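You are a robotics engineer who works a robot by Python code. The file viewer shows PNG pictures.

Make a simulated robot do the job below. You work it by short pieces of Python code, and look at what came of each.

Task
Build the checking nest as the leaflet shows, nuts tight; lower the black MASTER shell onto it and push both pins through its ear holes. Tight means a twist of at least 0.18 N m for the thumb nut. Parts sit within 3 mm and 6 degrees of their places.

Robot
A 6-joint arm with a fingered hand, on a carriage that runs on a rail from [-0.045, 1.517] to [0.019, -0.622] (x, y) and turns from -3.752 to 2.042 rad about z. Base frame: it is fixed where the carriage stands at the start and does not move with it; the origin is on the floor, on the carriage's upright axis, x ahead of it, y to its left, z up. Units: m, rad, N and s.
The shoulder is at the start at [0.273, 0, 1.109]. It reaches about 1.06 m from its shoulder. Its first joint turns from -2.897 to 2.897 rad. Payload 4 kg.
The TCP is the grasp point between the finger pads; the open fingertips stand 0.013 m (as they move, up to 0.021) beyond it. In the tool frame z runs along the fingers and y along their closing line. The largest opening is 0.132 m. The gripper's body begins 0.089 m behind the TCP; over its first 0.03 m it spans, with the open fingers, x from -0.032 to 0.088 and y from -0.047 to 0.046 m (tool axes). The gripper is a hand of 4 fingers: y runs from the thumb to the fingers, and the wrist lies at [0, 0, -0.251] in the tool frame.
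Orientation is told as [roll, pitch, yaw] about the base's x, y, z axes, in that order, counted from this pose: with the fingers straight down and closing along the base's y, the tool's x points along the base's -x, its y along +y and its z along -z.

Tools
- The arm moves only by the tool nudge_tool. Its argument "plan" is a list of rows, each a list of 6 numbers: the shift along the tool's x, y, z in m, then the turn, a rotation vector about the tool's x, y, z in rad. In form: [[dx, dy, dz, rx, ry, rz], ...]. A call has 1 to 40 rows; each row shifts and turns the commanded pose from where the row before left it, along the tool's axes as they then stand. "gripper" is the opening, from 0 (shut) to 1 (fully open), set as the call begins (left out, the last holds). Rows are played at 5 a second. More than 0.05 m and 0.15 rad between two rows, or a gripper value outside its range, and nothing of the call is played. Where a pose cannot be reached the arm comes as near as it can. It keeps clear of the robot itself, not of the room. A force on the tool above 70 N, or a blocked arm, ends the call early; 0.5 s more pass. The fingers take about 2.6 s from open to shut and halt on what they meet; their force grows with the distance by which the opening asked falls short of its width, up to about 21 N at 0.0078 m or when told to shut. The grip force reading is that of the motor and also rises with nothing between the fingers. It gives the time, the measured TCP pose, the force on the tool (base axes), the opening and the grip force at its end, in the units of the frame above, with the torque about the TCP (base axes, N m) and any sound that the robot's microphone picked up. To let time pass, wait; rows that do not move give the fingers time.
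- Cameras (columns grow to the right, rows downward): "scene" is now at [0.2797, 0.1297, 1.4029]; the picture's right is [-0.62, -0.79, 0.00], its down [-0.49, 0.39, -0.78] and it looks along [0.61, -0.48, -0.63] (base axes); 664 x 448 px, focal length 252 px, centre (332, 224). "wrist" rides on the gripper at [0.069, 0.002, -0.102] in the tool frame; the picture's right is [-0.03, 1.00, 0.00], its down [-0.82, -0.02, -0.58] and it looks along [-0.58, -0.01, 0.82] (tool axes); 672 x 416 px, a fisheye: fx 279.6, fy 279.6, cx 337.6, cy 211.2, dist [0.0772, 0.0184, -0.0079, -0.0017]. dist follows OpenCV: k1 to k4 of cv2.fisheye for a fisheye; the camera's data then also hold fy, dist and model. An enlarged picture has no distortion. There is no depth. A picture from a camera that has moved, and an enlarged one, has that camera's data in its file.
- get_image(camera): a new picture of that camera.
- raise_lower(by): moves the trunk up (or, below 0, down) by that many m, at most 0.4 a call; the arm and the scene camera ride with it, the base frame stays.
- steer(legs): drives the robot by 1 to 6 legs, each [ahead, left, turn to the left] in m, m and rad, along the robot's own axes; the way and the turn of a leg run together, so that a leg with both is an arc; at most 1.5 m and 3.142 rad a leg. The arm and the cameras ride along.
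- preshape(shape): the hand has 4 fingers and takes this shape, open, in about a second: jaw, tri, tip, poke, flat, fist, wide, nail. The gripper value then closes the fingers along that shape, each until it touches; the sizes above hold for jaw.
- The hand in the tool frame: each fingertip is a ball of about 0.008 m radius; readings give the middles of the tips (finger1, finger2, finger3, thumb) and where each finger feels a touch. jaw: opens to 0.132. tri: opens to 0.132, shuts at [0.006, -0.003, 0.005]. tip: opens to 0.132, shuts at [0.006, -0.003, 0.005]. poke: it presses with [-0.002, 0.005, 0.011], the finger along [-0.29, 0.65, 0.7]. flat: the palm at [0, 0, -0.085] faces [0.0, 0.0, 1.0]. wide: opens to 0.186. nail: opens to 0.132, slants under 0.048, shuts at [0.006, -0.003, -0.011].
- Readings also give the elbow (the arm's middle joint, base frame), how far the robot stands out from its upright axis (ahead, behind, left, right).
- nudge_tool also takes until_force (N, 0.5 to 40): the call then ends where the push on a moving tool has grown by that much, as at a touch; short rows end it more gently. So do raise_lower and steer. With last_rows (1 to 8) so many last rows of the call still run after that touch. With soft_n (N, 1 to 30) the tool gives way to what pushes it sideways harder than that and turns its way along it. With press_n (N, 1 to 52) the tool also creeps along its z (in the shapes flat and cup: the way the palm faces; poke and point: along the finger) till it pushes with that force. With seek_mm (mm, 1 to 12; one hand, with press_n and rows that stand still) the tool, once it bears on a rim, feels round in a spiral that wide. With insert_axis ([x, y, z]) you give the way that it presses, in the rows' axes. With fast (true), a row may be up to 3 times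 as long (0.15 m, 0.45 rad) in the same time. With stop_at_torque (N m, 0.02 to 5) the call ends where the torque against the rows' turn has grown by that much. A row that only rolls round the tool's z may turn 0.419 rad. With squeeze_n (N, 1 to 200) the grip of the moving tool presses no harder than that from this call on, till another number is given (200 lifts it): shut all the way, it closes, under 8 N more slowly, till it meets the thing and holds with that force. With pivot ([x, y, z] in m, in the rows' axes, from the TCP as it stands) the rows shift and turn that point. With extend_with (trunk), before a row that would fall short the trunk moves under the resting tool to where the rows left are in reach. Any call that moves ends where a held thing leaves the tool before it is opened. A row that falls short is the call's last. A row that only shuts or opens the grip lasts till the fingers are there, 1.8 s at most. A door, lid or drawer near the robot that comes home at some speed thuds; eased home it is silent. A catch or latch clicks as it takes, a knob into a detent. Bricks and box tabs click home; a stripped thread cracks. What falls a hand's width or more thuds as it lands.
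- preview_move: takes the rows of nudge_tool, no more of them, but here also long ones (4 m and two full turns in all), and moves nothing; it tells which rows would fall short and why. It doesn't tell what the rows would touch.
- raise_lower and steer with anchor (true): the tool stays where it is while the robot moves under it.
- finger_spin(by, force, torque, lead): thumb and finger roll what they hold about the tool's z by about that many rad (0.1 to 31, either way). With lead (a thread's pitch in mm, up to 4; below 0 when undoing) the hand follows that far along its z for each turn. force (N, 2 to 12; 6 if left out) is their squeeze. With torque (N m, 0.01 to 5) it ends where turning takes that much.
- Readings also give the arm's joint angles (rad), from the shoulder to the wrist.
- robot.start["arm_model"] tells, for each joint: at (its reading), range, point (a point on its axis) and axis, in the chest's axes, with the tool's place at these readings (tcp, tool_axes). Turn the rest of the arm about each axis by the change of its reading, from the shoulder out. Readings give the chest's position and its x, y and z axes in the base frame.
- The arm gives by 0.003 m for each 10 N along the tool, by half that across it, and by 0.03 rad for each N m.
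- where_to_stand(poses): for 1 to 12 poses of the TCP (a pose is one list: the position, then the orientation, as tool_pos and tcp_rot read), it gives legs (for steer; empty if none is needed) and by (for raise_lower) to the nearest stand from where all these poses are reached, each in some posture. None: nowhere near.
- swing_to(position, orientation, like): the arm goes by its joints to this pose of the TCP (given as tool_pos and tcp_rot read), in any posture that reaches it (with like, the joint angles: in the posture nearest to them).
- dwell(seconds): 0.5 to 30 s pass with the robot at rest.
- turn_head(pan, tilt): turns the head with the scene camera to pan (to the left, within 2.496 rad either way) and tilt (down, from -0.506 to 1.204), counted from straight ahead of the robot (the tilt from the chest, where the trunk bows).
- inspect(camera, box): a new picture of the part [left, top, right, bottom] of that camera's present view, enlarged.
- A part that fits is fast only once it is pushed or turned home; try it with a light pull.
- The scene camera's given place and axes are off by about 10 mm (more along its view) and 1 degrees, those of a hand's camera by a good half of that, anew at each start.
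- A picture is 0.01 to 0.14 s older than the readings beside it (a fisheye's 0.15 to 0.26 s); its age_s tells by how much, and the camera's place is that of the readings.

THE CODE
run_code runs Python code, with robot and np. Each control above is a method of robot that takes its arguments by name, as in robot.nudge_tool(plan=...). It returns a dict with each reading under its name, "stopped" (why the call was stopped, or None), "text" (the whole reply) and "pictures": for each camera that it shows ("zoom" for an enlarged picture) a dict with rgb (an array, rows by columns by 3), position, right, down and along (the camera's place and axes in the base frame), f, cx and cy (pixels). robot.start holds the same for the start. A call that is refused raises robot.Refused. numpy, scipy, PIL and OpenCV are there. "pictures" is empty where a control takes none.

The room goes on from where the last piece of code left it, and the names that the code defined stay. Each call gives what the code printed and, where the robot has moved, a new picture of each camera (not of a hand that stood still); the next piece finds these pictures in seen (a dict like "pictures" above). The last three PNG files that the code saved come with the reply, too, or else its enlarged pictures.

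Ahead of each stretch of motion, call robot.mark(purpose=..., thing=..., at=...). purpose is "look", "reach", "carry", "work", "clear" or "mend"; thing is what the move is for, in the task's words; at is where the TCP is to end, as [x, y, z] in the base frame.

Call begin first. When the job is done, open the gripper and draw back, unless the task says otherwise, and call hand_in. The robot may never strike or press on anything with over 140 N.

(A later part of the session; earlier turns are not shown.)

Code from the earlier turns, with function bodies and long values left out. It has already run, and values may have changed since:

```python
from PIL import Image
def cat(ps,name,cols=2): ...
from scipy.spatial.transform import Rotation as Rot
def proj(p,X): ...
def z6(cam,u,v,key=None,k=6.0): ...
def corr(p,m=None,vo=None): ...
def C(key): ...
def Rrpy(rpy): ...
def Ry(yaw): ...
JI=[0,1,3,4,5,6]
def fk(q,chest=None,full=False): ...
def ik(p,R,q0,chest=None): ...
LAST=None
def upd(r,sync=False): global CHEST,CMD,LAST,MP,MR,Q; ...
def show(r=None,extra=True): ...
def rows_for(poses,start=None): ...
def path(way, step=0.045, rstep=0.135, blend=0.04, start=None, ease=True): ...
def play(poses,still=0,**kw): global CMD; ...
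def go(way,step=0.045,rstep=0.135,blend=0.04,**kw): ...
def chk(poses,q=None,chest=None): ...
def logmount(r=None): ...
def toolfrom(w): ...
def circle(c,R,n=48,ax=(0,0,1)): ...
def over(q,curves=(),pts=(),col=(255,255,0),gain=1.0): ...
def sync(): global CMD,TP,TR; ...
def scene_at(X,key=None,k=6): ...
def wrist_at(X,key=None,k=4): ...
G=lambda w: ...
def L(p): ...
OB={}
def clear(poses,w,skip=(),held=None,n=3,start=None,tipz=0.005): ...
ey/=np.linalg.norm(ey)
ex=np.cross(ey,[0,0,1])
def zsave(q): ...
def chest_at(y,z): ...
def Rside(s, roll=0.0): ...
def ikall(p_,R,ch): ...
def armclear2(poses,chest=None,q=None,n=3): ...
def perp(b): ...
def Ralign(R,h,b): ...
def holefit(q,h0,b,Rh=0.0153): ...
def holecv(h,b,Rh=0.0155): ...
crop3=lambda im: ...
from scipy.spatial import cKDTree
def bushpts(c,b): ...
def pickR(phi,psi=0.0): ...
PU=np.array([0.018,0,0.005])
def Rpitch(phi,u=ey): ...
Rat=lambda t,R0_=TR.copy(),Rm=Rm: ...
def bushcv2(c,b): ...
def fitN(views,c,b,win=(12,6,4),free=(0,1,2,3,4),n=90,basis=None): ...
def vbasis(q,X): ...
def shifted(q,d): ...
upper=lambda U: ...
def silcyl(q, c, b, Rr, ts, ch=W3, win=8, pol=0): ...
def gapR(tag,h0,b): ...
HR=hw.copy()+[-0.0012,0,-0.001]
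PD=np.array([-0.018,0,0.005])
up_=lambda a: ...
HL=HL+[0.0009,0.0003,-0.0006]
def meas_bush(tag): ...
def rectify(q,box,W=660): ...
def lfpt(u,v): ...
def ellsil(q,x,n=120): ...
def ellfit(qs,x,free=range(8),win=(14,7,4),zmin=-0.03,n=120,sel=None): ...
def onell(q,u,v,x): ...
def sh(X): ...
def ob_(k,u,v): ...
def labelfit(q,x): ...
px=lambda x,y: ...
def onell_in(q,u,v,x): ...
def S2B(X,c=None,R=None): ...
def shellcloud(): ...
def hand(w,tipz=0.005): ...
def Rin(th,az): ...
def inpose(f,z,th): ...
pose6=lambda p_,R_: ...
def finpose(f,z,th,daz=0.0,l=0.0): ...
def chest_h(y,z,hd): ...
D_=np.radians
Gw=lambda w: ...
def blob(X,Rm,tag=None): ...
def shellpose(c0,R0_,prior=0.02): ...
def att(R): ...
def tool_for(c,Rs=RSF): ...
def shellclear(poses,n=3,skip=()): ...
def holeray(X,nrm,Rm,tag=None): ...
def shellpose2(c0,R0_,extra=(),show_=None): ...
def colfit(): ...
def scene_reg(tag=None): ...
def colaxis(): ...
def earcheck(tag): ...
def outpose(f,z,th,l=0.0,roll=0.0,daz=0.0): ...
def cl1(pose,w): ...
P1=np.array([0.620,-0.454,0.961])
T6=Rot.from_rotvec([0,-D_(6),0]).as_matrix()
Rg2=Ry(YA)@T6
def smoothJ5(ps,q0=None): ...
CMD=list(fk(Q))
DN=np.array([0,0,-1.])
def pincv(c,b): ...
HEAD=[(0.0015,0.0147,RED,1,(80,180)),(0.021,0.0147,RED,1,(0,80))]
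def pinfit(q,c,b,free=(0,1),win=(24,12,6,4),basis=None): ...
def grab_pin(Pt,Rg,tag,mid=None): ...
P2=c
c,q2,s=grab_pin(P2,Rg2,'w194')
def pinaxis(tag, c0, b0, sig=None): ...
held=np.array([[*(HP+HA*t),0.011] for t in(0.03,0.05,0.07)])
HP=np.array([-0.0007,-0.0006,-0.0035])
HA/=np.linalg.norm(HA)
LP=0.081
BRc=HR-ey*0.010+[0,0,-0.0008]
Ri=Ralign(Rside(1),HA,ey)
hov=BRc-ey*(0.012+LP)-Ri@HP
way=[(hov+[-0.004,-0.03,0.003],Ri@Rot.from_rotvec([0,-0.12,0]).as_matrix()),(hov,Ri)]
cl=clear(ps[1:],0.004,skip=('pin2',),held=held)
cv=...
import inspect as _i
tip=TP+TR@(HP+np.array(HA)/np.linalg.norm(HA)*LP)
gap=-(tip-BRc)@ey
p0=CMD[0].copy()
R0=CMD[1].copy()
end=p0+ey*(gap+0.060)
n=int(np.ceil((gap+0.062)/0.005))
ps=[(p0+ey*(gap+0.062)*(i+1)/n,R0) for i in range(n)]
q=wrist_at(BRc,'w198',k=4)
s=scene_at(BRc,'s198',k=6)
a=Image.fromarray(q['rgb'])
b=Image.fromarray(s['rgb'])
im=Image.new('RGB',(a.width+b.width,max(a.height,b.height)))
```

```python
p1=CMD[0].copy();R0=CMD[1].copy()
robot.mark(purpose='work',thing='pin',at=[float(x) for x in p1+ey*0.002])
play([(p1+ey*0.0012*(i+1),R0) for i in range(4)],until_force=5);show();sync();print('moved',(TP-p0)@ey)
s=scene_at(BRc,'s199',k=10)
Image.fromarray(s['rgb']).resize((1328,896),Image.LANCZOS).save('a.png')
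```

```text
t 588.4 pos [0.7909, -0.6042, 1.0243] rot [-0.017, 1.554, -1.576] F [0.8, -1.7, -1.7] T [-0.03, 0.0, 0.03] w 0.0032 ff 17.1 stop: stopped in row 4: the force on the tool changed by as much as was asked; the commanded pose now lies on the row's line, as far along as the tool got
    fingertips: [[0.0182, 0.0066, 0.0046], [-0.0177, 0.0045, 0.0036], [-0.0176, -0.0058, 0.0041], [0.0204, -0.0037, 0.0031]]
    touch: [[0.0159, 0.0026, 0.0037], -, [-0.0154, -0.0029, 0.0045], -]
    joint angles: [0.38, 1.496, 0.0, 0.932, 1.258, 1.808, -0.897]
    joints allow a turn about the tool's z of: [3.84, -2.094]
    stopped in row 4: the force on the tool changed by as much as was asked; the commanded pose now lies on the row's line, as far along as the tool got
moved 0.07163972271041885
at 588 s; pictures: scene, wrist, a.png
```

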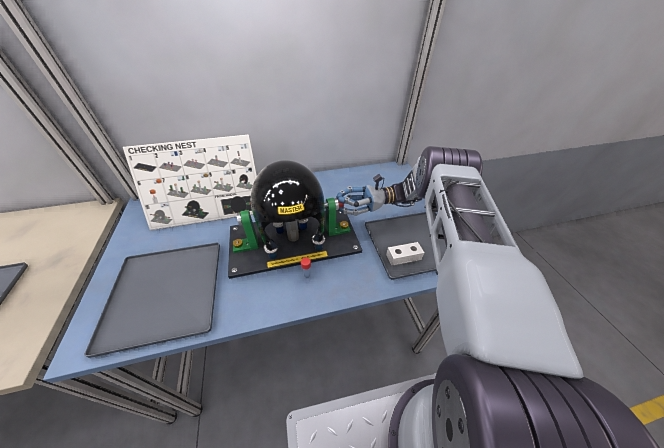

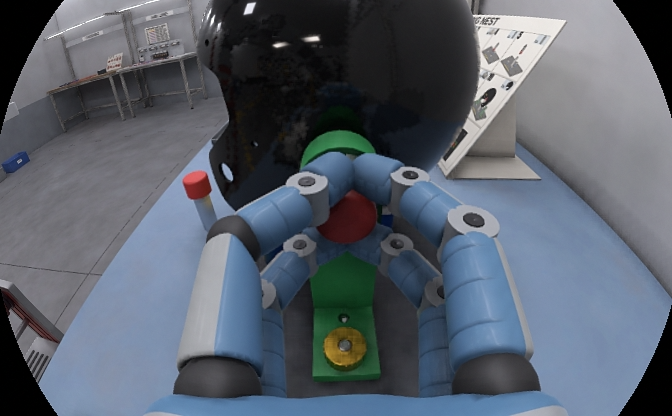

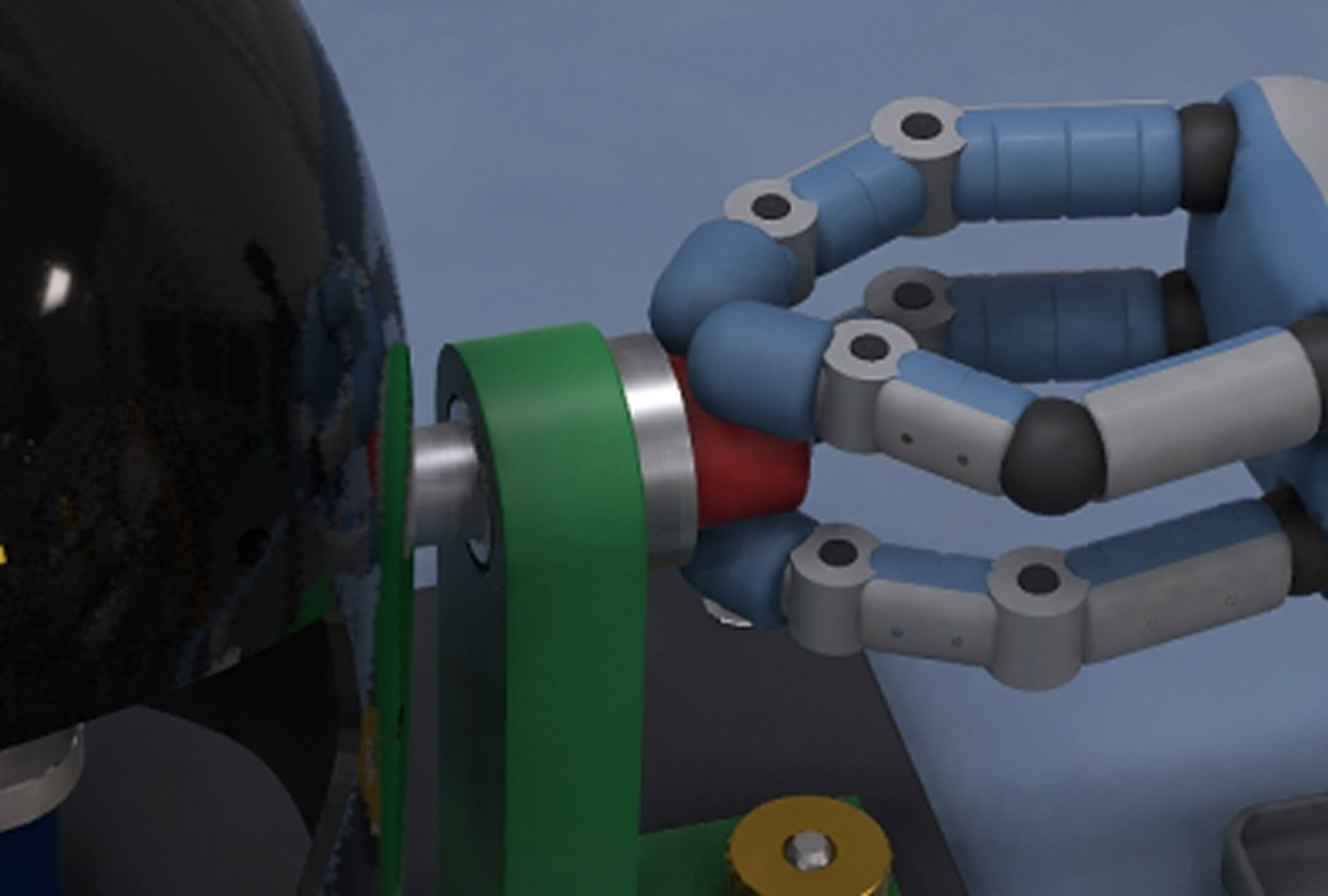

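```python
robot.mark(purpose='clear',thing='pin',at=[float(x) for x in CMD[0]-ey*0.05])
play([],still=5,gripper=G(0.045));sync();show()
s=scene_at(BRc,'s200',k=10);q=wrist_at(BRc,'w200',k=4)
a=Image.fromarray(q['rgb']);b=Image.fromarray(s['rgb'])
im=Image.new('RGB',(a.width+b.width,max(a.height,b.height)));im.paste(a,(0,0));im.paste(b,(a.width,0));im.save('a.png')
```

```text
t 590.1 pos [0.7912, -0.6022, 1.0236] rot [-0.028, 1.554, -1.589] F [0.4, -1.0, 0.5] T [0.02, 0.0, -0.02] w 0.046 ff 0.1 stop: None
    mean force: [0.19, -0.58, -0.62]
    fingertips: [[0.0188, 0.0312, 0.0052], [-0.019, 0.0309, 0.0049], [-0.0176, -0.0302, 0.0046], [0.0191, -0.0318, 0.0053]]
    joint angles: [0.379, 1.497, 0.0, 0.932, 1.26, 1.808, -0.897]
    joints allow a turn about the tool's z of: [3.84, -2.094]
at 590 s; pictures: scene, wrist, a.png
```

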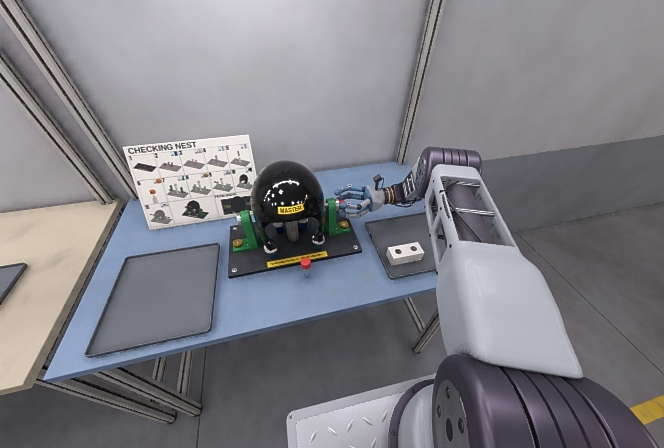

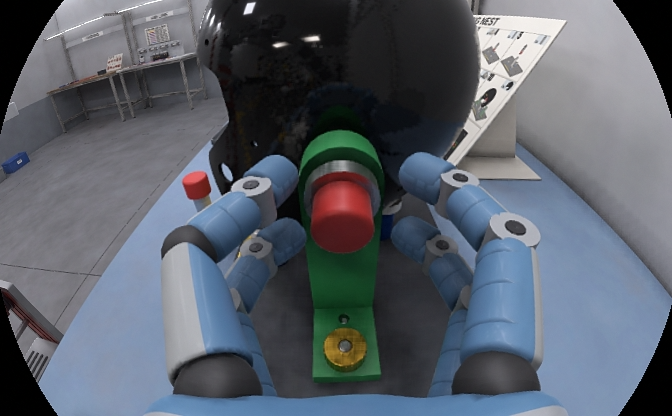

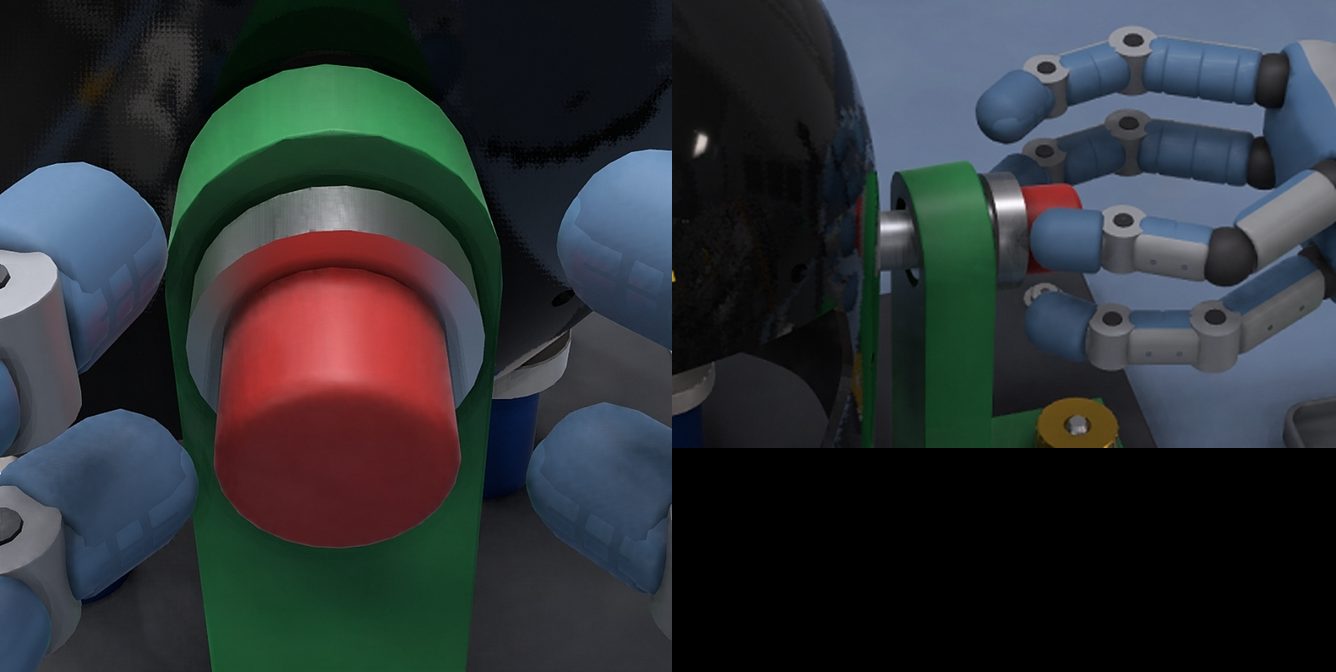

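```python
s2=scene_at(BRc,'s201',k=10)
a=C('s199');b=s2
def cr(q,X,h=130,sc=4):
    u,v=proj(q,X)[0];return Image.fromarray(q['rgb']).crop((int(u-h*1.2),int(v-h*0.7),int(u+h*0.8),int(v+h*0.7))).resize((int(2*h*sc*0.65),int(1.4*h*sc*0.65)),Image.LANCZOS)
A=cr(a,BRc);B=cr(b,BRc);im=Image.new('RGB',(A.width,A.height*2));im.paste(A,(0,0));im.paste(B,(0,A.height));im.save('a.png')
print('px per mm',np.linalg.norm(proj(b,BRc+ey*0.001)[0]-proj(b,BRc)[0])*2.6)
```

```text
px per mm 7.51829456144987
at 590 s; pictures: a.png
```

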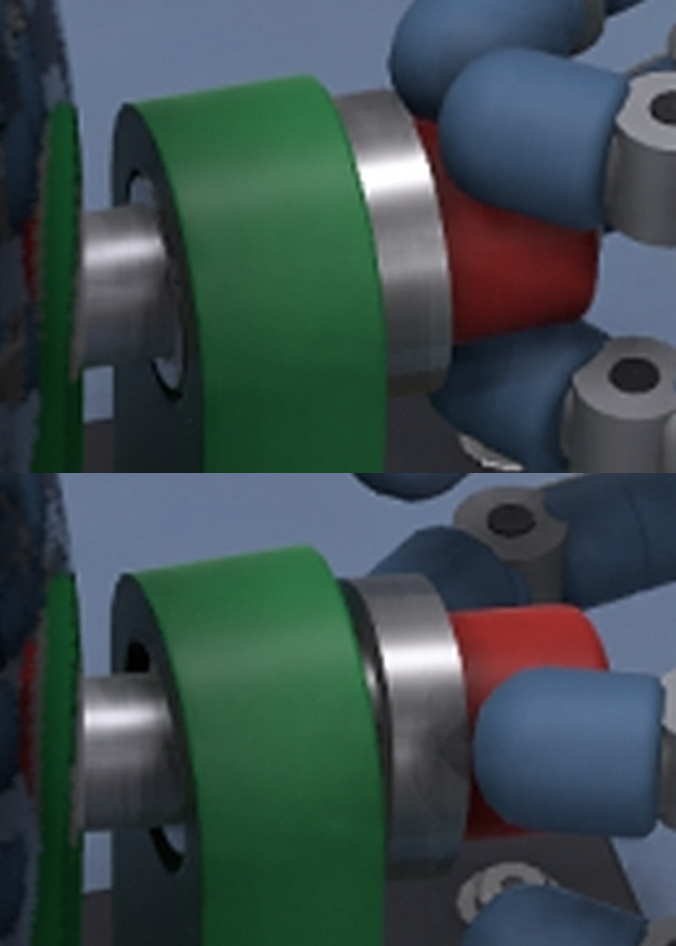

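```python
print(PD,PU)
R0=CMD[1].copy();sync()
headtop=BRc-ey*0.0232
pre=headtop-ey*0.0205-R0@np.array([-0.018,0,0])
robot.mark(purpose='mend',thing='pin',at=[float(x) for x in headtop-ey*0.0135-R0@np.array([-0.018,0,0])])
back=CMD[0]-ey*((CMD[0]-pre)@ey-0.004)
go([(back,R0)],step=0.015)
go([(pre,R0)],step=0.008,still=3,gripper=0,squeeze_n=10);sync();show()
s=scene_at(BRc,'s202',k=10);q=wrist_at(BRc,'w202',k=4)
a=Image.fromarray(q['rgb']);b=Image.fromarray(s['rgb'])
im=Image.new('RGB',(a.width+b.width,max(a.height,b.height)));im.paste(a,(0,0));im.paste(b,(a.width,0));im.save('a.png')
```

```text
[-0.018  0.     0.005] [0.018 0.    0.005]
t 592.9 pos [0.7886, -0.6293, 1.0409] rot [-0.029, 1.554, -1.593] F [0.1, -0.3, 1.2] T [0.0, -0.01, -0.01] w 0.0 ff 0.0 stop: None
    mean force: [0.12, -0.02, -0.02]
    fingertips: [[0.0175, 0.0063, 0.0062], [-0.0178, 0.0065, 0.0065], [-0.018, -0.0106, 0.0051], [0.0192, -0.008, 0.006]]
    joint angles: [0.415, 1.478, 0.0, 0.916, 1.239, 1.841, -0.873]
    joints allow a turn about the tool's z of: [3.84, -2.094]
at 593 s; pictures: scene, wrist, a.png
```

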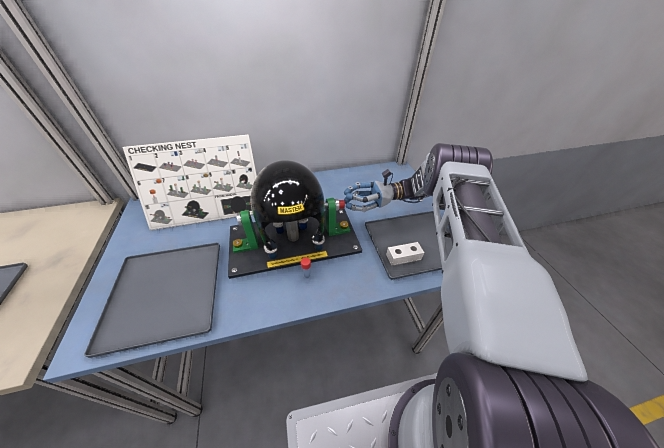

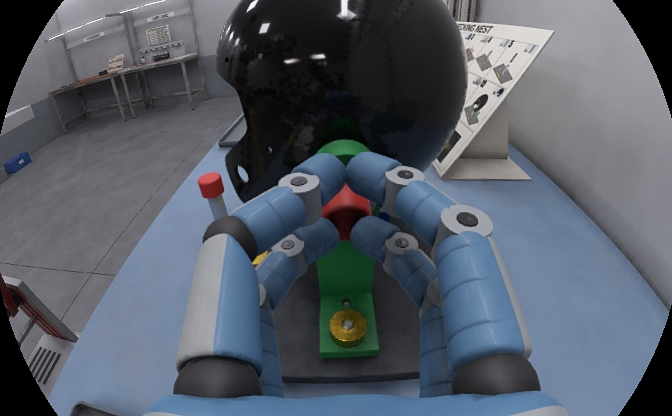

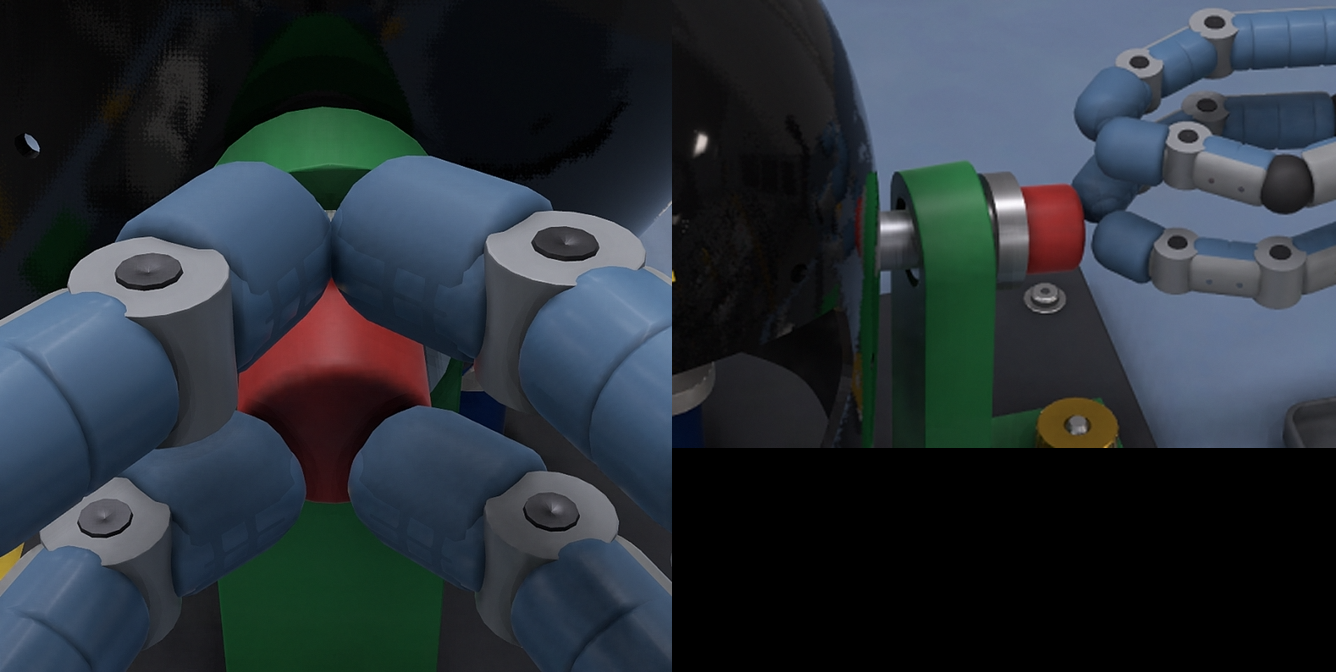

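```python
p1=CMD[0].copy();R0=CMD[1].copy();y0=TP.copy()
robot.mark(purpose='work',thing='pin',at=[float(x) for x in p1+ey*0.006])
play([(p1+ey*0.0015*(i+1),R0) for i in range(8)],until_force=4);show();sync();print('moved',(TP-y0)@ey)
s1=scene_at(BRc,'s203',k=10)
robot.mark(purpose='clear',thing='pin',at=[float(x) for x in CMD[0]-ey*0.012])
p1=CMD[0].copy()
play([(p1-ey*d,R0) for d in (0.001,0.0025,0.006,0.012)]);sync();show(extra=False)
s2=scene_at(BRc,'s203b',k=10)
A=cr(s1,BRc);B=cr(s2,BRc);im=Image.new('RGB',(A.width,A.height*2));im.paste(A,(0,0));im.paste(B,(0,A.height));im.save('a.png')
```

```text
t 594.9 pos [0.79, -0.625, 1.0393] rot [-0.014, 1.552, -1.577] F [0.0, -2.0, 0.1] T [0.0, 0.0, -0.06] w 0.0 ff 10.0 stop: stopped in row 8: the force on the tool changed by as much as was asked; the commanded pose now lies on the row's line, as far along as the tool got
    fingertips: [[0.0175, 0.0063, 0.0062], [-0.0184, 0.0035, 0.0047], [-0.0185, -0.0067, 0.0044], [0.0186, -0.0059, 0.005]]
    joint angles: [0.407, 1.473, 0.0, 0.932, 1.243, 1.833, -0.881]
    joints allow a turn about the tool's z of: [3.84, -2.094]
    stopped in row 8: the force on the tool changed by as much as was asked; the commanded pose now lies on the row's line, as far along as the tool got
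moved 0.007415344241262354
t 596.2 pos [0.7893, -0.6351, 1.0425] rot [-0.012, 1.553, -1.573] F [0.6, 0.7, -0.2] T [0.0, -0.01, 0.0] w 0.0 ff 9.9 stop: None
at 596 s; pictures: scene, wrist, a.png
```

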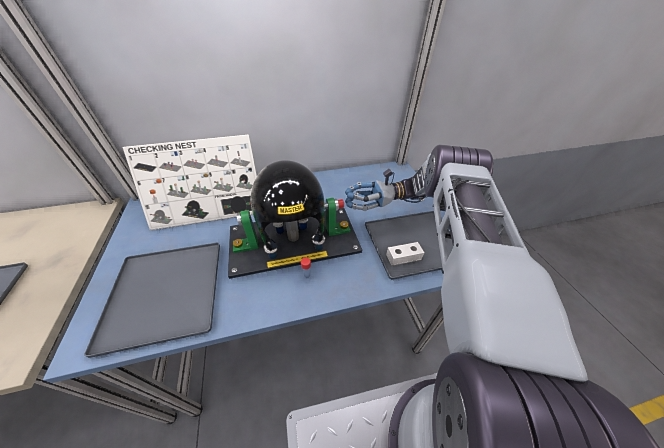

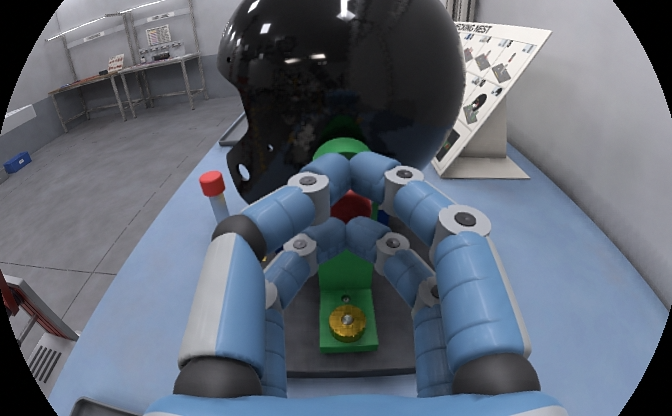

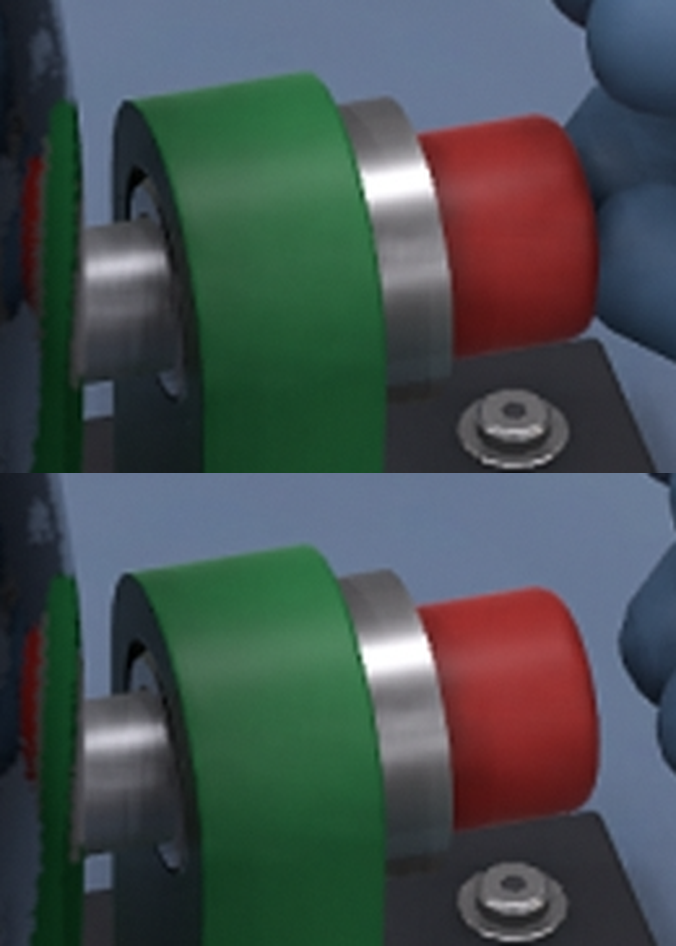

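```python
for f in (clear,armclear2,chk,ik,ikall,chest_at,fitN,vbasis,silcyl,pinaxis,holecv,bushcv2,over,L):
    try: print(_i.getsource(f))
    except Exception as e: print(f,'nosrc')
print(P1,P2,T6,Rg2,list(OB.keys()),{k:np.shape(v) for k,v in OB.items()},HL,HR)
s=scene_at(P1+DN*0.03,'s204',k=8);Image.fromarray(over(s,pincv(P1,DN))).save('a.png')
```

```text
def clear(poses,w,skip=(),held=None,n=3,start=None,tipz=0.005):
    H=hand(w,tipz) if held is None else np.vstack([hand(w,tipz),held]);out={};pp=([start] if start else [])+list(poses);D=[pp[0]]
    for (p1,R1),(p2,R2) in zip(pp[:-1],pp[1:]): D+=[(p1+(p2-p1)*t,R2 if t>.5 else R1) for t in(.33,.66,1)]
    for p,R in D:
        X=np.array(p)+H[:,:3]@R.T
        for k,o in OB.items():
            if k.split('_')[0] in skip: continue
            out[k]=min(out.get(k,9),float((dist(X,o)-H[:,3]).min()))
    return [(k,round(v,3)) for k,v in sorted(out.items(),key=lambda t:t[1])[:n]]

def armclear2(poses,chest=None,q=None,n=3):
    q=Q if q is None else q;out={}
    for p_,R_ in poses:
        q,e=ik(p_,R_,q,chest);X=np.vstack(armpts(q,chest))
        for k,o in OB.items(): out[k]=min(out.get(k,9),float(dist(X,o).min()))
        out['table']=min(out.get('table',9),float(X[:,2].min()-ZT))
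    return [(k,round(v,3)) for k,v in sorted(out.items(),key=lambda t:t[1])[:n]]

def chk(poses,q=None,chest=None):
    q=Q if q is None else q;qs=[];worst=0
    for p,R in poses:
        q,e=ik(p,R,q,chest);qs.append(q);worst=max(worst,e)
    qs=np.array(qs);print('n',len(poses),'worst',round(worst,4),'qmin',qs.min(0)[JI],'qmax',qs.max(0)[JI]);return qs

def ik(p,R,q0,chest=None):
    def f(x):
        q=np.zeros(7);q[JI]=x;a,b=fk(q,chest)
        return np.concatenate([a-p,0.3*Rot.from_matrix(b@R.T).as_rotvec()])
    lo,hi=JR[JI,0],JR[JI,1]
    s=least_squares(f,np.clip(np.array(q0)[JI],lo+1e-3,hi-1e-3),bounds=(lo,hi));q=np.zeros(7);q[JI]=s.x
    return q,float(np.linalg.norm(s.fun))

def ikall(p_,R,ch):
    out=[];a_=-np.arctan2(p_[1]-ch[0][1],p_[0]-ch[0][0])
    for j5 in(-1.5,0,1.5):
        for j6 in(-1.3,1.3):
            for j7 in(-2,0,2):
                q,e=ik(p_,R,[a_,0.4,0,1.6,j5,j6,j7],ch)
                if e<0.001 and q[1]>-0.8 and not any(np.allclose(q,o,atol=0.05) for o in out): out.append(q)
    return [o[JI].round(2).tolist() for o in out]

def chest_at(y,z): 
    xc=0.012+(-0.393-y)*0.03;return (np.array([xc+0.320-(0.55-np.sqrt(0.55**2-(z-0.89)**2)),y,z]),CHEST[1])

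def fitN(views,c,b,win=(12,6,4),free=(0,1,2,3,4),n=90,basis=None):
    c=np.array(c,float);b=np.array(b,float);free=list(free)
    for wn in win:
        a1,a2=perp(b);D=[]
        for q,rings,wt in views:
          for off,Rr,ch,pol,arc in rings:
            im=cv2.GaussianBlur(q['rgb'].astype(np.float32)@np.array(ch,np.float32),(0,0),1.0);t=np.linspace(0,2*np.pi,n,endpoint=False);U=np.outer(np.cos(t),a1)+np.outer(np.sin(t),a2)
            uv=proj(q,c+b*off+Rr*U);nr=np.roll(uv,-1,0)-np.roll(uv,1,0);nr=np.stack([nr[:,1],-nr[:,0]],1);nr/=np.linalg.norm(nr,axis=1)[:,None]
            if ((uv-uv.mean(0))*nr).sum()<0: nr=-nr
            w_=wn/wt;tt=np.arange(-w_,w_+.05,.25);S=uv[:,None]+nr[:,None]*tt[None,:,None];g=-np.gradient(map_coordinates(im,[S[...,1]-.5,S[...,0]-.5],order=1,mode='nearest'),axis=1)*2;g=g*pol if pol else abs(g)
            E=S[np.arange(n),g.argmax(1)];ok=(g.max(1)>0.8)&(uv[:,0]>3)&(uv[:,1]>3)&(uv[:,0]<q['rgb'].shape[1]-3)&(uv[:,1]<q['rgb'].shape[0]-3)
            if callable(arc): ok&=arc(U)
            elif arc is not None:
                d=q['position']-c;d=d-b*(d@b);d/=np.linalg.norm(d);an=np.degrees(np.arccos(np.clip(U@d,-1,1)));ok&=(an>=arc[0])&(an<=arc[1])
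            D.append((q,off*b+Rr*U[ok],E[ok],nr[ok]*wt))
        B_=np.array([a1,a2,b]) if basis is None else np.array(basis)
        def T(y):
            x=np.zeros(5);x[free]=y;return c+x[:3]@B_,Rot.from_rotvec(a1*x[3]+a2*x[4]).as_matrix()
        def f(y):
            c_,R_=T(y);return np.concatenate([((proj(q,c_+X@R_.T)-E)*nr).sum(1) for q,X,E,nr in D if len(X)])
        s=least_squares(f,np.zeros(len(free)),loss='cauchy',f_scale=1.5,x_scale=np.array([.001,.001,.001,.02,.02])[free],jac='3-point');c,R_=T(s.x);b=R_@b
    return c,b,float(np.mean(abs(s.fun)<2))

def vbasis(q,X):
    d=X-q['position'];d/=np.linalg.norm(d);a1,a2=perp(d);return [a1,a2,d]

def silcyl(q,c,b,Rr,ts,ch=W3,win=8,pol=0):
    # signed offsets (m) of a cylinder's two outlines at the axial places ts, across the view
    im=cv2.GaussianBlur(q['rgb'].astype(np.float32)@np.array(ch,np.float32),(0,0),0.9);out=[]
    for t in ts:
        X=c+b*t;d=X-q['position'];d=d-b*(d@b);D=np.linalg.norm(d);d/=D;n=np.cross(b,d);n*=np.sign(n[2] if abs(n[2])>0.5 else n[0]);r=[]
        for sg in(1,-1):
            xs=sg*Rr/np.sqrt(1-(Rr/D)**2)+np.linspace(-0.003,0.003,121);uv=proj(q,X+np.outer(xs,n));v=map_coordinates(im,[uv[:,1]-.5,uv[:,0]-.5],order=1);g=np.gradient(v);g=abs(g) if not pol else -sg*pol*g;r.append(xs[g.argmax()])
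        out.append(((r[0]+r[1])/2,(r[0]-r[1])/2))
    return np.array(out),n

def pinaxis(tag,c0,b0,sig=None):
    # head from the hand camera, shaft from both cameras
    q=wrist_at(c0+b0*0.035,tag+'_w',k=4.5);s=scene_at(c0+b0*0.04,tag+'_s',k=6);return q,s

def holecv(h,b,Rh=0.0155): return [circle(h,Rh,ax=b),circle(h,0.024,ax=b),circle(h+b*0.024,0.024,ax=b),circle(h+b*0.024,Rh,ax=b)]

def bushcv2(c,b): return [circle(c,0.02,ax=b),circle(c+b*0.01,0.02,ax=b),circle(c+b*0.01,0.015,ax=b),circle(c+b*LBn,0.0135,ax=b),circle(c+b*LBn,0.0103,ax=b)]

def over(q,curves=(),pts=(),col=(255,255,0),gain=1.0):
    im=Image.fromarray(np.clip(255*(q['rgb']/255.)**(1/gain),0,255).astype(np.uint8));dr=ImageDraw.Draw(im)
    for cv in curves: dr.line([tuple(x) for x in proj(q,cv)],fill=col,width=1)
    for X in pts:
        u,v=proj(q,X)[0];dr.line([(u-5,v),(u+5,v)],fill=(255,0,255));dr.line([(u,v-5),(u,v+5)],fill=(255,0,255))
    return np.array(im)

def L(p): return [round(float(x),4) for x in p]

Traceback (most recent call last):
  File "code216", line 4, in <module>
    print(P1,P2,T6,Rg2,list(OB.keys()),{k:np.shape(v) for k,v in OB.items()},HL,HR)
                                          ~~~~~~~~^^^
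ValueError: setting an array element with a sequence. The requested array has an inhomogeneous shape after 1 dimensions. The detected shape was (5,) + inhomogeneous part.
at 596 s; pictures: none, as the robot has not moved
```

```python
print(P1,P2,'\n',T6,'\n',Rg2,'\n',list(OB.keys()),HL,HR,OB['pin1'],OB['bush1'],OB['bush2'],OB['shell'])
print(Q,CHEST[0])
s=scene_at(P1+DN*0.03,'s204',k=8);Image.fromarray(over(s,pincv(P1,DN))).save('a.png')
```

```text
[ 0.62  -0.454  0.961] [ 0.7547 -0.8888  0.966 ] 
 [[ 0.9945 -0.     -0.1045]
 [ 0.      1.     -0.    ]
 [ 0.1045  0.      0.9945]] 
 [[-0.0291  0.9996  0.0031]
 [ 0.9941  0.0292 -0.1045]
 [-0.1045  0.     -0.9945]] 
 ['pegBL', 'pegBR', 'pegFL', 'pegFR', 'pin1', 'bush1', 'bush2', 'studL', 'studR', 'center', 'leaflet', 'pegBR_pad', 'pegBR_cone', 'plate', 'trayL', 'trayR', 'pegBL_pad', 'pegBL_cone', 'pegFR_pad', 'pegFR_cone', 'pegFL_pad', 'pegFL_cone', 'column', 'column_cap', 'brR', 'brR_foot', 'brL', 'brL_foot', 'block', 'nutR', 'nutL', 'table', 'shell'] [ 0.7801 -0.2781  1.0224] [ 0.7885 -0.5778  1.0231] ('c', array([ 0.62 , -0.454]), 0.016, 0.88, 0.9625) ('p', <scipy.spatial._ckdtree.cKDTree object at 0x7f00d8472ff0>) ('p', <scipy.spatial._ckdtree.cKDTree object at 0x7f00d803c970>) ('p', <scipy.spatial._ckdtree.cKDTree object at 0x7f00d803c3c0>)
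[ 0.421  1.487  0.     0.897  1.237  1.848 -0.864] [ 0.1412 -0.5957  1.2939]
at 596 s; pictures: a.png
```

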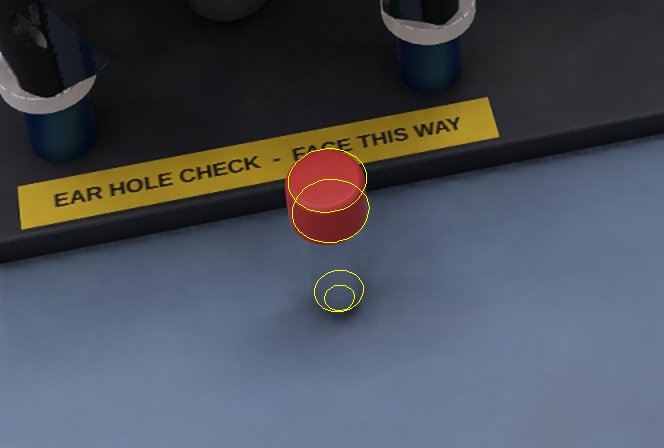

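```python
q=wrist_at(P1+DN*0.03,'w205',k=8);s=C('s204')
c1,_,g=fitN([(s,HEAD,1)],P1,DN,win=(12,6,4),free=(0,1),basis=[[1,0,0],[0,1,0],[0,0,1]]);print(c1,g)
Image.fromarray(over(q,pincv(c1,DN))).save('a.png')
tg=lambda c,Rg:c+DN*0.0078-Rg@[0,0,0.005]
for lean in (4,6,9):
    Rg=Ry(0.0)@Rot.from_rotvec([0,-np.radians(lean),0]).as_matrix()
    for h in (0,0.03,0.08):
        print(lean,h,ikall(tg(c1,Rg)+[0,0,h],Rg,CHEST),clear([(tg(c1,Rg)+[0,0,h],Rg)]*2,0.04,skip=('pin1',)))
```

```text
[ 0.6193 -0.4528  0.961 ] 1.0
4 0 [[0.23, 1.35, 1.71, -1.82, -1.5, 1.65], [0.23, 1.35, 1.71, 1.33, 1.5, -1.49]] [('shell', -0.005), ('block', 0.003), ('pegFR_pad', 0.015)]
4 0.03 [[0.23, 1.28, 1.76, -1.82, -1.51, 1.66], [0.23, 1.28, 1.76, 1.32, 1.51, -1.48]] [('shell', -0.01), ('pegFR_pad', 0.024), ('pegFR_cone', 0.028)]
4 0.08 [[0.23, 1.17, 1.85, -1.82, -1.51, 1.7], [0.23, 1.17, 1.85, 1.32, 1.51, -1.45]] [('shell', -0.005), ('pegFR_cone', 0.057), ('pegFR_pad', 0.067)]
6 0 [[0.23, 1.33, 1.73, -1.82, -1.47, 1.65], [0.23, 1.33, 1.73, 1.32, 1.47, -1.49]] [('shell', -0.006), ('block', 0.012), ('pegFR_pad', 0.015)]
6 0.03 [[0.23, 1.26, 1.78, -1.82, -1.47, 1.67], [0.23, 1.26, 1.78, 1.32, 1.47, -1.47]] [('shell', -0.009), ('pegFR_pad', 0.025), ('pegFR_cone', 0.028)]
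6 0.08 [[0.23, 1.15, 1.86, -1.82, -1.48, 1.7], [0.23, 1.15, 1.86, 1.32, 1.48, -1.44]] [('shell', -0.004), ('pegFR_cone', 0.059), ('pegFR_pad', 0.069)]
9 0 [[0.22, 1.3, 1.75, -1.82, -1.42, 1.66], [0.22, 1.3, 1.75, 1.32, 1.42, -1.48]] [('shell', -0.007), ('pegFR_pad', 0.015), ('pegFR', 0.021)]
9 0.03 [[0.22, 1.23, 1.8, -1.82, -1.42, 1.68], [0.22, 1.23, 1.8, 1.32, 1.42, -1.47]] [('shell', -0.009), ('pegFR_pad', 0.027), ('pegFR_cone', 0.029)]
9 0.08 [[0.22, 1.12, 1.88, -1.83, -1.43, 1.71], [0.22, 1.12, 1.88, 1.32, 1.43, -1.43]] [('shell', -0.003), ('pegFR_cone', 0.061), ('pegFR_pad', 0.071)]
at 596 s; pictures: a.png
```

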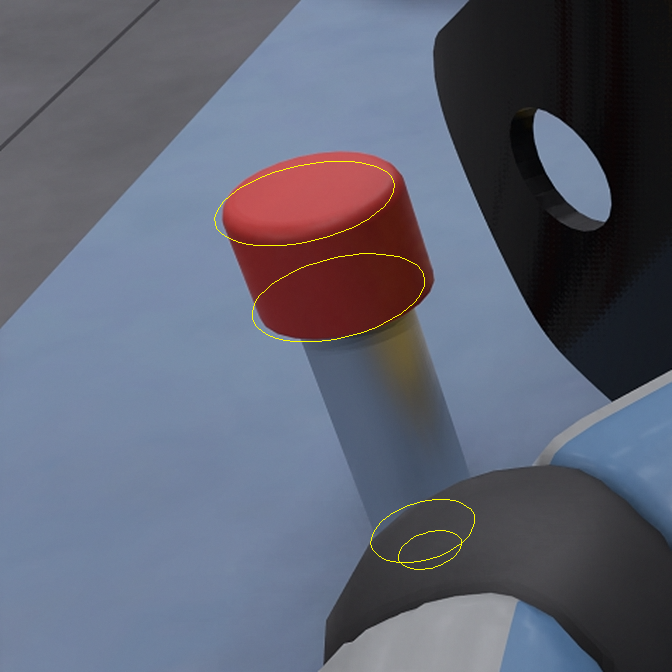

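```python
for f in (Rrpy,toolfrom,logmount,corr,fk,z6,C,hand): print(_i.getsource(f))
print(R0)
import types
mine={'R0','p0','p1','end','gap','n','ps','tip','a','b','im','s','q','s1','s2','A','B','cr','y0','pre','back','headtop','c1','g','tg','Rg','lean','h','f','_'}
for k,v in list(globals().items()):
    if isinstance(v,types.FunctionType):
        import dis
        def gl(co):
            o={i.argval for i in dis.get_instructions(co) if i.opname=='LOAD_GLOBAL'}
            for c in co.co_consts:
                if isinstance(c,types.CodeType): o|=gl(c)
            return o
        u=gl(v.__code__)&mine
        if u: print(k,u)
```

```text
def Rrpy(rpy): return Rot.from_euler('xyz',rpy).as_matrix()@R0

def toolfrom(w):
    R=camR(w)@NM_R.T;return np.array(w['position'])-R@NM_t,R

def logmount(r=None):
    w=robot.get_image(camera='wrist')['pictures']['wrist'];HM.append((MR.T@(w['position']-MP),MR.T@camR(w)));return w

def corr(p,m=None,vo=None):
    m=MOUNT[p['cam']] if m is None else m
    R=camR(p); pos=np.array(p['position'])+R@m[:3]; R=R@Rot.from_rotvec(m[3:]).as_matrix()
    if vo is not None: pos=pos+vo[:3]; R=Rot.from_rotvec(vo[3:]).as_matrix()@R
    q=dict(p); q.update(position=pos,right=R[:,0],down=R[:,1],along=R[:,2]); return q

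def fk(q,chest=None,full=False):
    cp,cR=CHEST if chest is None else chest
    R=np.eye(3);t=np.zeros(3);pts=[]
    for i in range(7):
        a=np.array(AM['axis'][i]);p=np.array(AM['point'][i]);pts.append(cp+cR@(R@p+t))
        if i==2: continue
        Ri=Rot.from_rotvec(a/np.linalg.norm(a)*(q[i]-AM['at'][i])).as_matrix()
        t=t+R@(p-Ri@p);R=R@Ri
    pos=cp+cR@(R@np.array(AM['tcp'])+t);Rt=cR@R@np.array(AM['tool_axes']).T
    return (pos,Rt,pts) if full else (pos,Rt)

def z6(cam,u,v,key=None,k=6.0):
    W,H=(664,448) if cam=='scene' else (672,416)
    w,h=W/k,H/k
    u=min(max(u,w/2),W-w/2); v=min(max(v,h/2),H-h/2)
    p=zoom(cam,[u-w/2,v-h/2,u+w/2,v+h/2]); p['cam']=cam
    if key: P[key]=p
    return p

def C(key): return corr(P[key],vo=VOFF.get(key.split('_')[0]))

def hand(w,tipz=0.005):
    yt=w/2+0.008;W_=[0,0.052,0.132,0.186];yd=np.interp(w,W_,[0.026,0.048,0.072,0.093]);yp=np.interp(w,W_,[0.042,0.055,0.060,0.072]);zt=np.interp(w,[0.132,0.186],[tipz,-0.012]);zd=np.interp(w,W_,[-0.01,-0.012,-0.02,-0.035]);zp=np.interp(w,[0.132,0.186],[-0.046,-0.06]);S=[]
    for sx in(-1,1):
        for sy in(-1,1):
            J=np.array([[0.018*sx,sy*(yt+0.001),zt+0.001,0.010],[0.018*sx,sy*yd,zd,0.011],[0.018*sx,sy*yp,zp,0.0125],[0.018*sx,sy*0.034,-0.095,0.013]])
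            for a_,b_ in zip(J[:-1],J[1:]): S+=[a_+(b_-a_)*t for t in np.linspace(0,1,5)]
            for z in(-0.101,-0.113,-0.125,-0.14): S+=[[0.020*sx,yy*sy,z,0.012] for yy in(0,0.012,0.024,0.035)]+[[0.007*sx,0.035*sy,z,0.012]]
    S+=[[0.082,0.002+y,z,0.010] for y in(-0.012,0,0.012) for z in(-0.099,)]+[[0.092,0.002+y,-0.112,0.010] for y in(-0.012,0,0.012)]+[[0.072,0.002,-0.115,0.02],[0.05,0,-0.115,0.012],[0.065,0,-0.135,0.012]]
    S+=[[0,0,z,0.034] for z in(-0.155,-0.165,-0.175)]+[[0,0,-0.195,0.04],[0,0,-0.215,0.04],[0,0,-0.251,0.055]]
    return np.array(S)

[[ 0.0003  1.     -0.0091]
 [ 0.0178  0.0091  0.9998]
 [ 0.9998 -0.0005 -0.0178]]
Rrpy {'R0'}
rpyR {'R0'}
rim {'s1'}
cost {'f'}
at 596 s; pictures: none, as the robot has not moved
```

```python
R0=np.diag([-1.,1,-1]);upd(LAST);sync();print(np.degrees(Rot.from_matrix(MR.T@TR).magnitude()),MP-TP)
P1=(c1+np.array([0.621,-0.453,0.961]))/2
tgp=lambda c,Rg:c+DN*0.0078-Rg@[0,0,0.005]
for lean in (0,4,6,9,12):
    Rg=Ry(0.0)@Rot.from_rotvec([0,-np.radians(lean),0]).as_matrix()
    for h in (0,0.03,0.08):
        print(lean,h,ikall(tgp(P1,Rg)+[0,0,h],Rg,CHEST),clear([(tgp(P1,Rg)+[0,0,h],Rg)]*2,0.04,skip=('pin1',)))
```

```text
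0.08781024904780242 [-0.0013  0.0001  0.0024]
0 0 [[-0.29, 0.83, 1.98, 0.0, 0.33, -1.28]] [('shell', 0.008), ('plate', 0.054), ('pegFR_pad', 0.055)]
0 0.03 [[-0.29, 0.76, 2.0, 0.0, 0.38, -1.28]] [('shell', 0.008), ('pegFR_pad', 0.065), ('pegFR_cone', 0.07)]
0 0.08 [[-0.29, 0.66, 2.0, 0.0, 0.48, -1.28]] [('shell', 0.012), ('pegFR_cone', 0.094), ('pegFR_pad', 0.099)]
4 0 [[-0.3, 0.81, 2.04, -0.09, 0.23, -1.18]] [('shell', 0.018), ('pegFR_pad', 0.055), ('plate', 0.056)]
4 0.03 [[-0.3, 0.74, 2.05, -0.07, 0.28, -1.2]] [('shell', 0.016), ('pegFR_pad', 0.066), ('pegFR_cone', 0.07)]
4 0.08 [[-0.3, 0.64, 2.06, -0.06, 0.38, -1.22]] [('shell', 0.016), ('pegFR_cone', 0.095), ('pegFR_pad', 0.1)]
6 0 [[-0.31, 0.8, 2.06, -0.18, 0.18, -1.09]] [('shell', 0.023), ('pegFR_pad', 0.056), ('plate', 0.056)]
6 0.03 [[-0.31, 0.74, 2.08, -0.14, 0.23, -1.13]] [('shell', 0.02), ('pegFR_pad', 0.066), ('pegFR_cone', 0.07)]
6 0.08 [[-0.31, 0.63, 2.09, -0.1, 0.33, -1.17]] [('shell', 0.018), ('pegFR_cone', 0.095), ('pegFR_pad', 0.1)]
9 0 [[-0.31, 0.8, 2.1, -0.47, 0.11, -0.79], [-0.31, 0.8, 2.1, 2.67, -0.11, 2.35]] [('shell', 0.027), ('pegFR_pad', 0.056), ('plate', 0.057)]
9 0.03 [[-0.31, 0.73, 2.11, -0.31, 0.16, -0.95], [-0.31, 0.73, 2.11, 2.83, -0.16, 2.19]] [('shell', 0.022), ('pegFR_pad', 0.066), ('pegFR_cone', 0.071)]
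9 0.08 [[-0.31, 0.62, 2.12, -0.19, 0.26, -1.07]] [('shell', 0.022), ('pegFR_cone', 0.096), ('pegFR_pad', 0.101)]
12 0 [[-0.32, 0.79, 2.14, -1.35, 0.07, 0.1], [-0.32, 0.79, 2.14, 1.75, -0.07, -3.0]] [('shell', 0.028), ('pegFR_pad', 0.056), ('plate', 0.058)]
12 0.03 [[-0.32, 0.72, 2.15, -0.75, 0.1, -0.5], [-0.32, 0.72, 2.15, 2.39, -0.1, 2.64]] [('shell', 0.022), ('pegFR_pad', 0.067), ('pegFR_cone', 0.071)]
12 0.08 [[-0.32, 0.61, 2.16, -0.36, 0.19, -0.89], [-0.32, 0.61, 2.16, 2.78, -0.19, 2.25]] [('shell', 0.025), ('pegFR_cone', 0.097), ('pegFR_pad', 0.102)]
at 596 s; pictures: none, as the robot has not moved
```

```python
Rg1=Ry(0.0)@Rot.from_rotvec([0,-np.radians(4),0]).as_matrix()
OB['pinR']=('p',cKDTree(np.array([BRc-ey*t+0.015*(np.cos(a_)*ex+np.sin(a_)*np.array([0,0,1.])) for t in (0,0.01,0.021) for a_ in np.linspace(0,6.28,16)]+[BRc-ey*0.021]))) if 'cKDTree' in globals() else None
if OB['pinR'] is None:
    from scipy.spatial import cKDTree
    OB['pinR']=('p',cKDTree(np.array([BRc-ey*t+0.015*(np.cos(a_)*ex+np.sin(a_)*np.array([0,0,1.])) for t in (0,0.01,0.021) for a_ in np.linspace(0,6.28,16)]+[BRc-ey*0.021])))
def slerp(Ra,Rb,t): return Ra@Rot.from_rotvec(Rot.from_matrix(Ra.T@Rb).as_rotvec()*t).as_matrix()
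Rc=CMD[1];top=tgp(P1,Rg1)+[0,0,0.045]
way=[(CMD[0]+[-0.015,-0.035,0.005],Rc),(np.array([0.68,-0.64,1.06]),slerp(Rc,Rg1,0.45)),(np.array([0.612,-0.52,1.03]),slerp(Rc,Rg1,0.92)),(top,Rg1)]
psP=path(way);qs=chk(psP);print(qs[:,JI].round(2))
print(clear(psP[2:],0.04,n=5),armclear2(psP))
print(robot.preview_move(plan=rows_for(psP))['text'])
```

```text
n 18 worst 0.0 qmin [-0.3001  0.6647  0.8978 -0.0674  0.3104 -1.6949] qmax [ 0.4626  1.4803  2.0624  1.2086  1.8712 -0.8714]
[[ 0.45  1.48  0.9   1.21  1.87 -0.87]
 [ 0.46  1.43  0.94  1.1   1.86 -0.97]
 [ 0.45  1.38  1.    1.    1.83 -1.08]
 [ 0.44  1.31  1.06  0.91  1.77 -1.18]
 [ 0.42  1.25  1.14  0.83  1.71 -1.27]
 [ 0.4   1.18  1.22  0.75  1.63 -1.36]
 [ 0.38  1.11  1.31  0.69  1.55 -1.44]
 [ 0.35  1.04  1.4   0.63  1.45 -1.51]
 [ 0.32  0.98  1.49  0.58  1.34 -1.57]
 [ 0.27  0.92  1.58  0.54  1.22 -1.62]
 [ 0.22  0.86  1.67  0.51  1.1  -1.66]
 [ 0.16  0.81  1.75  0.48  0.97 -1.68]
 [ 0.1   0.76  1.84  0.44  0.84 -1.69]
 [ 0.04  0.72  1.92  0.39  0.71 -1.69]
 [-0.04  0.68  2.    0.33  0.57 -1.65]
 [-0.13  0.66  2.06  0.22  0.44 -1.55]
 [-0.25  0.69  2.06  0.04  0.34 -1.34]
 [-0.3   0.71  2.05 -0.07  0.31 -1.21]]
[('shell', 0.013), ('pin1', 0.028), ('pinR', 0.031), ('bush1', 0.048), ('brR', 0.05)] [('shell', 0.041), ('trayR', 0.103), ('table', 0.107)]
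every row is in reach
fingertips at the last pose, as now bent (base frame): [[0.601, -0.446, 0.997], [0.637, -0.448, 1.0], [0.637, -0.459, 1.0], [0.6, -0.457, 0.998]]
at 596 s; pictures: scene, wrist
```

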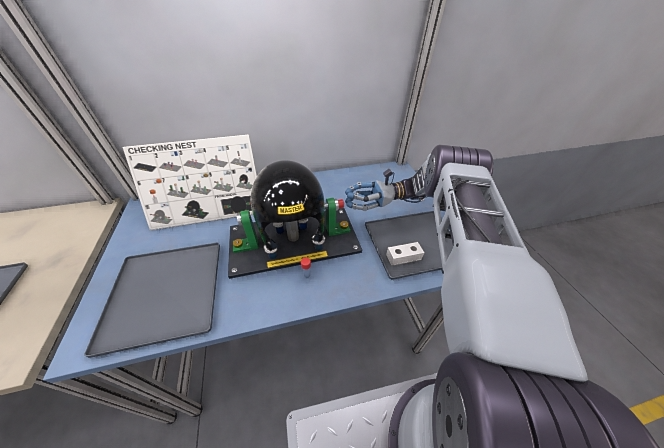

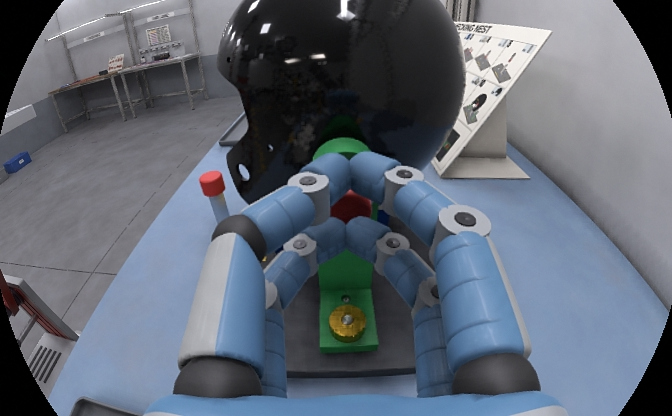

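```python
top=tgp(P1,Rg1)+[-0.002,0,0.035]
way=[(CMD[0]+[-0.015,-0.035,0.005],Rc),(np.array([0.665,-0.65,1.06]),slerp(Rc,Rg1,0.48)),(np.array([0.600,-0.53,1.035]),slerp(Rc,Rg1,0.95)),(top+[-0.004,-0.006,0.012],Rg1),(top,Rg1)]
psP=path(way,blend=0.03);qs=chk(psP);print(qs[-6:,JI].round(2))
cl=clear(psP[2:],0.04,n=5);print(cl,armclear2(psP))
pv=robot.preview_move(plan=rows_for(psP))['text'];print(pv)
if 'every row' in pv and cl[0][1]>0.0145:
    robot.mark(purpose='reach',thing='pin',at=L(tgp(P1,Rg1)))
    play(psP,gripper=G(0.04));sync();show()
    q=wrist_at(P1+DN*0.01,'w208',k=5);c,_,g=pinfit(q,P1,DN);print(c-P1,g);Image.fromarray(over(q,pincv(c,DN))).save('a.png')
```

```text
n 19 worst 0.0 qmin [-0.3013  0.6284  0.8975 -0.0729  0.2877 -1.7185] qmax [ 0.4657  1.4808  2.1169  1.2101  1.8709 -0.8704]
[[ 0.08  0.7   1.94  0.39  0.72 -1.72]
 [ 0.01  0.66  2.02  0.33  0.59 -1.69]
 [-0.07  0.63  2.09  0.24  0.45 -1.61]
 [-0.18  0.64  2.12  0.09  0.35 -1.44]
 [-0.27  0.69  2.08 -0.04  0.3  -1.25]
 [-0.3   0.73  2.06 -0.07  0.29 -1.2 ]]
[('shell', 0.017), ('pin1', 0.02), ('pinR', 0.036), ('bush1', 0.055), ('brR', 0.061)] [('shell', 0.038), ('trayR', 0.102), ('table', 0.106)]
every row is in reach
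fingertips at the last pose, as now bent (base frame): [[0.599, -0.446, 0.987], [0.635, -0.449, 0.991], [0.635, -0.46, 0.991], [0.598, -0.457, 0.988]]
t 600.5 pos [0.617, -0.4514, 0.9938] rot [0.003, -0.071, -0.009] F [0.2, 0.7, -0.7] T [-0.01, 0.0, 0.01] w 0.0399 ff 0.0 stop: None
    fingertips: [[0.0183, 0.0279, 0.0053], [-0.0176, 0.0285, 0.0065], [-0.0188, -0.0283, 0.0049], [0.0188, -0.0271, 0.0046]]
    joint angles: [-0.302, 0.731, 0.0, 2.058, -0.072, 0.286, -1.192]
    joints allow a turn about the tool's z of: [4.189, -1.745]
[-0.      0.0006  0.    ] 0.5111111111111111
at 601 s; pictures: scene, wrist, a.png
```

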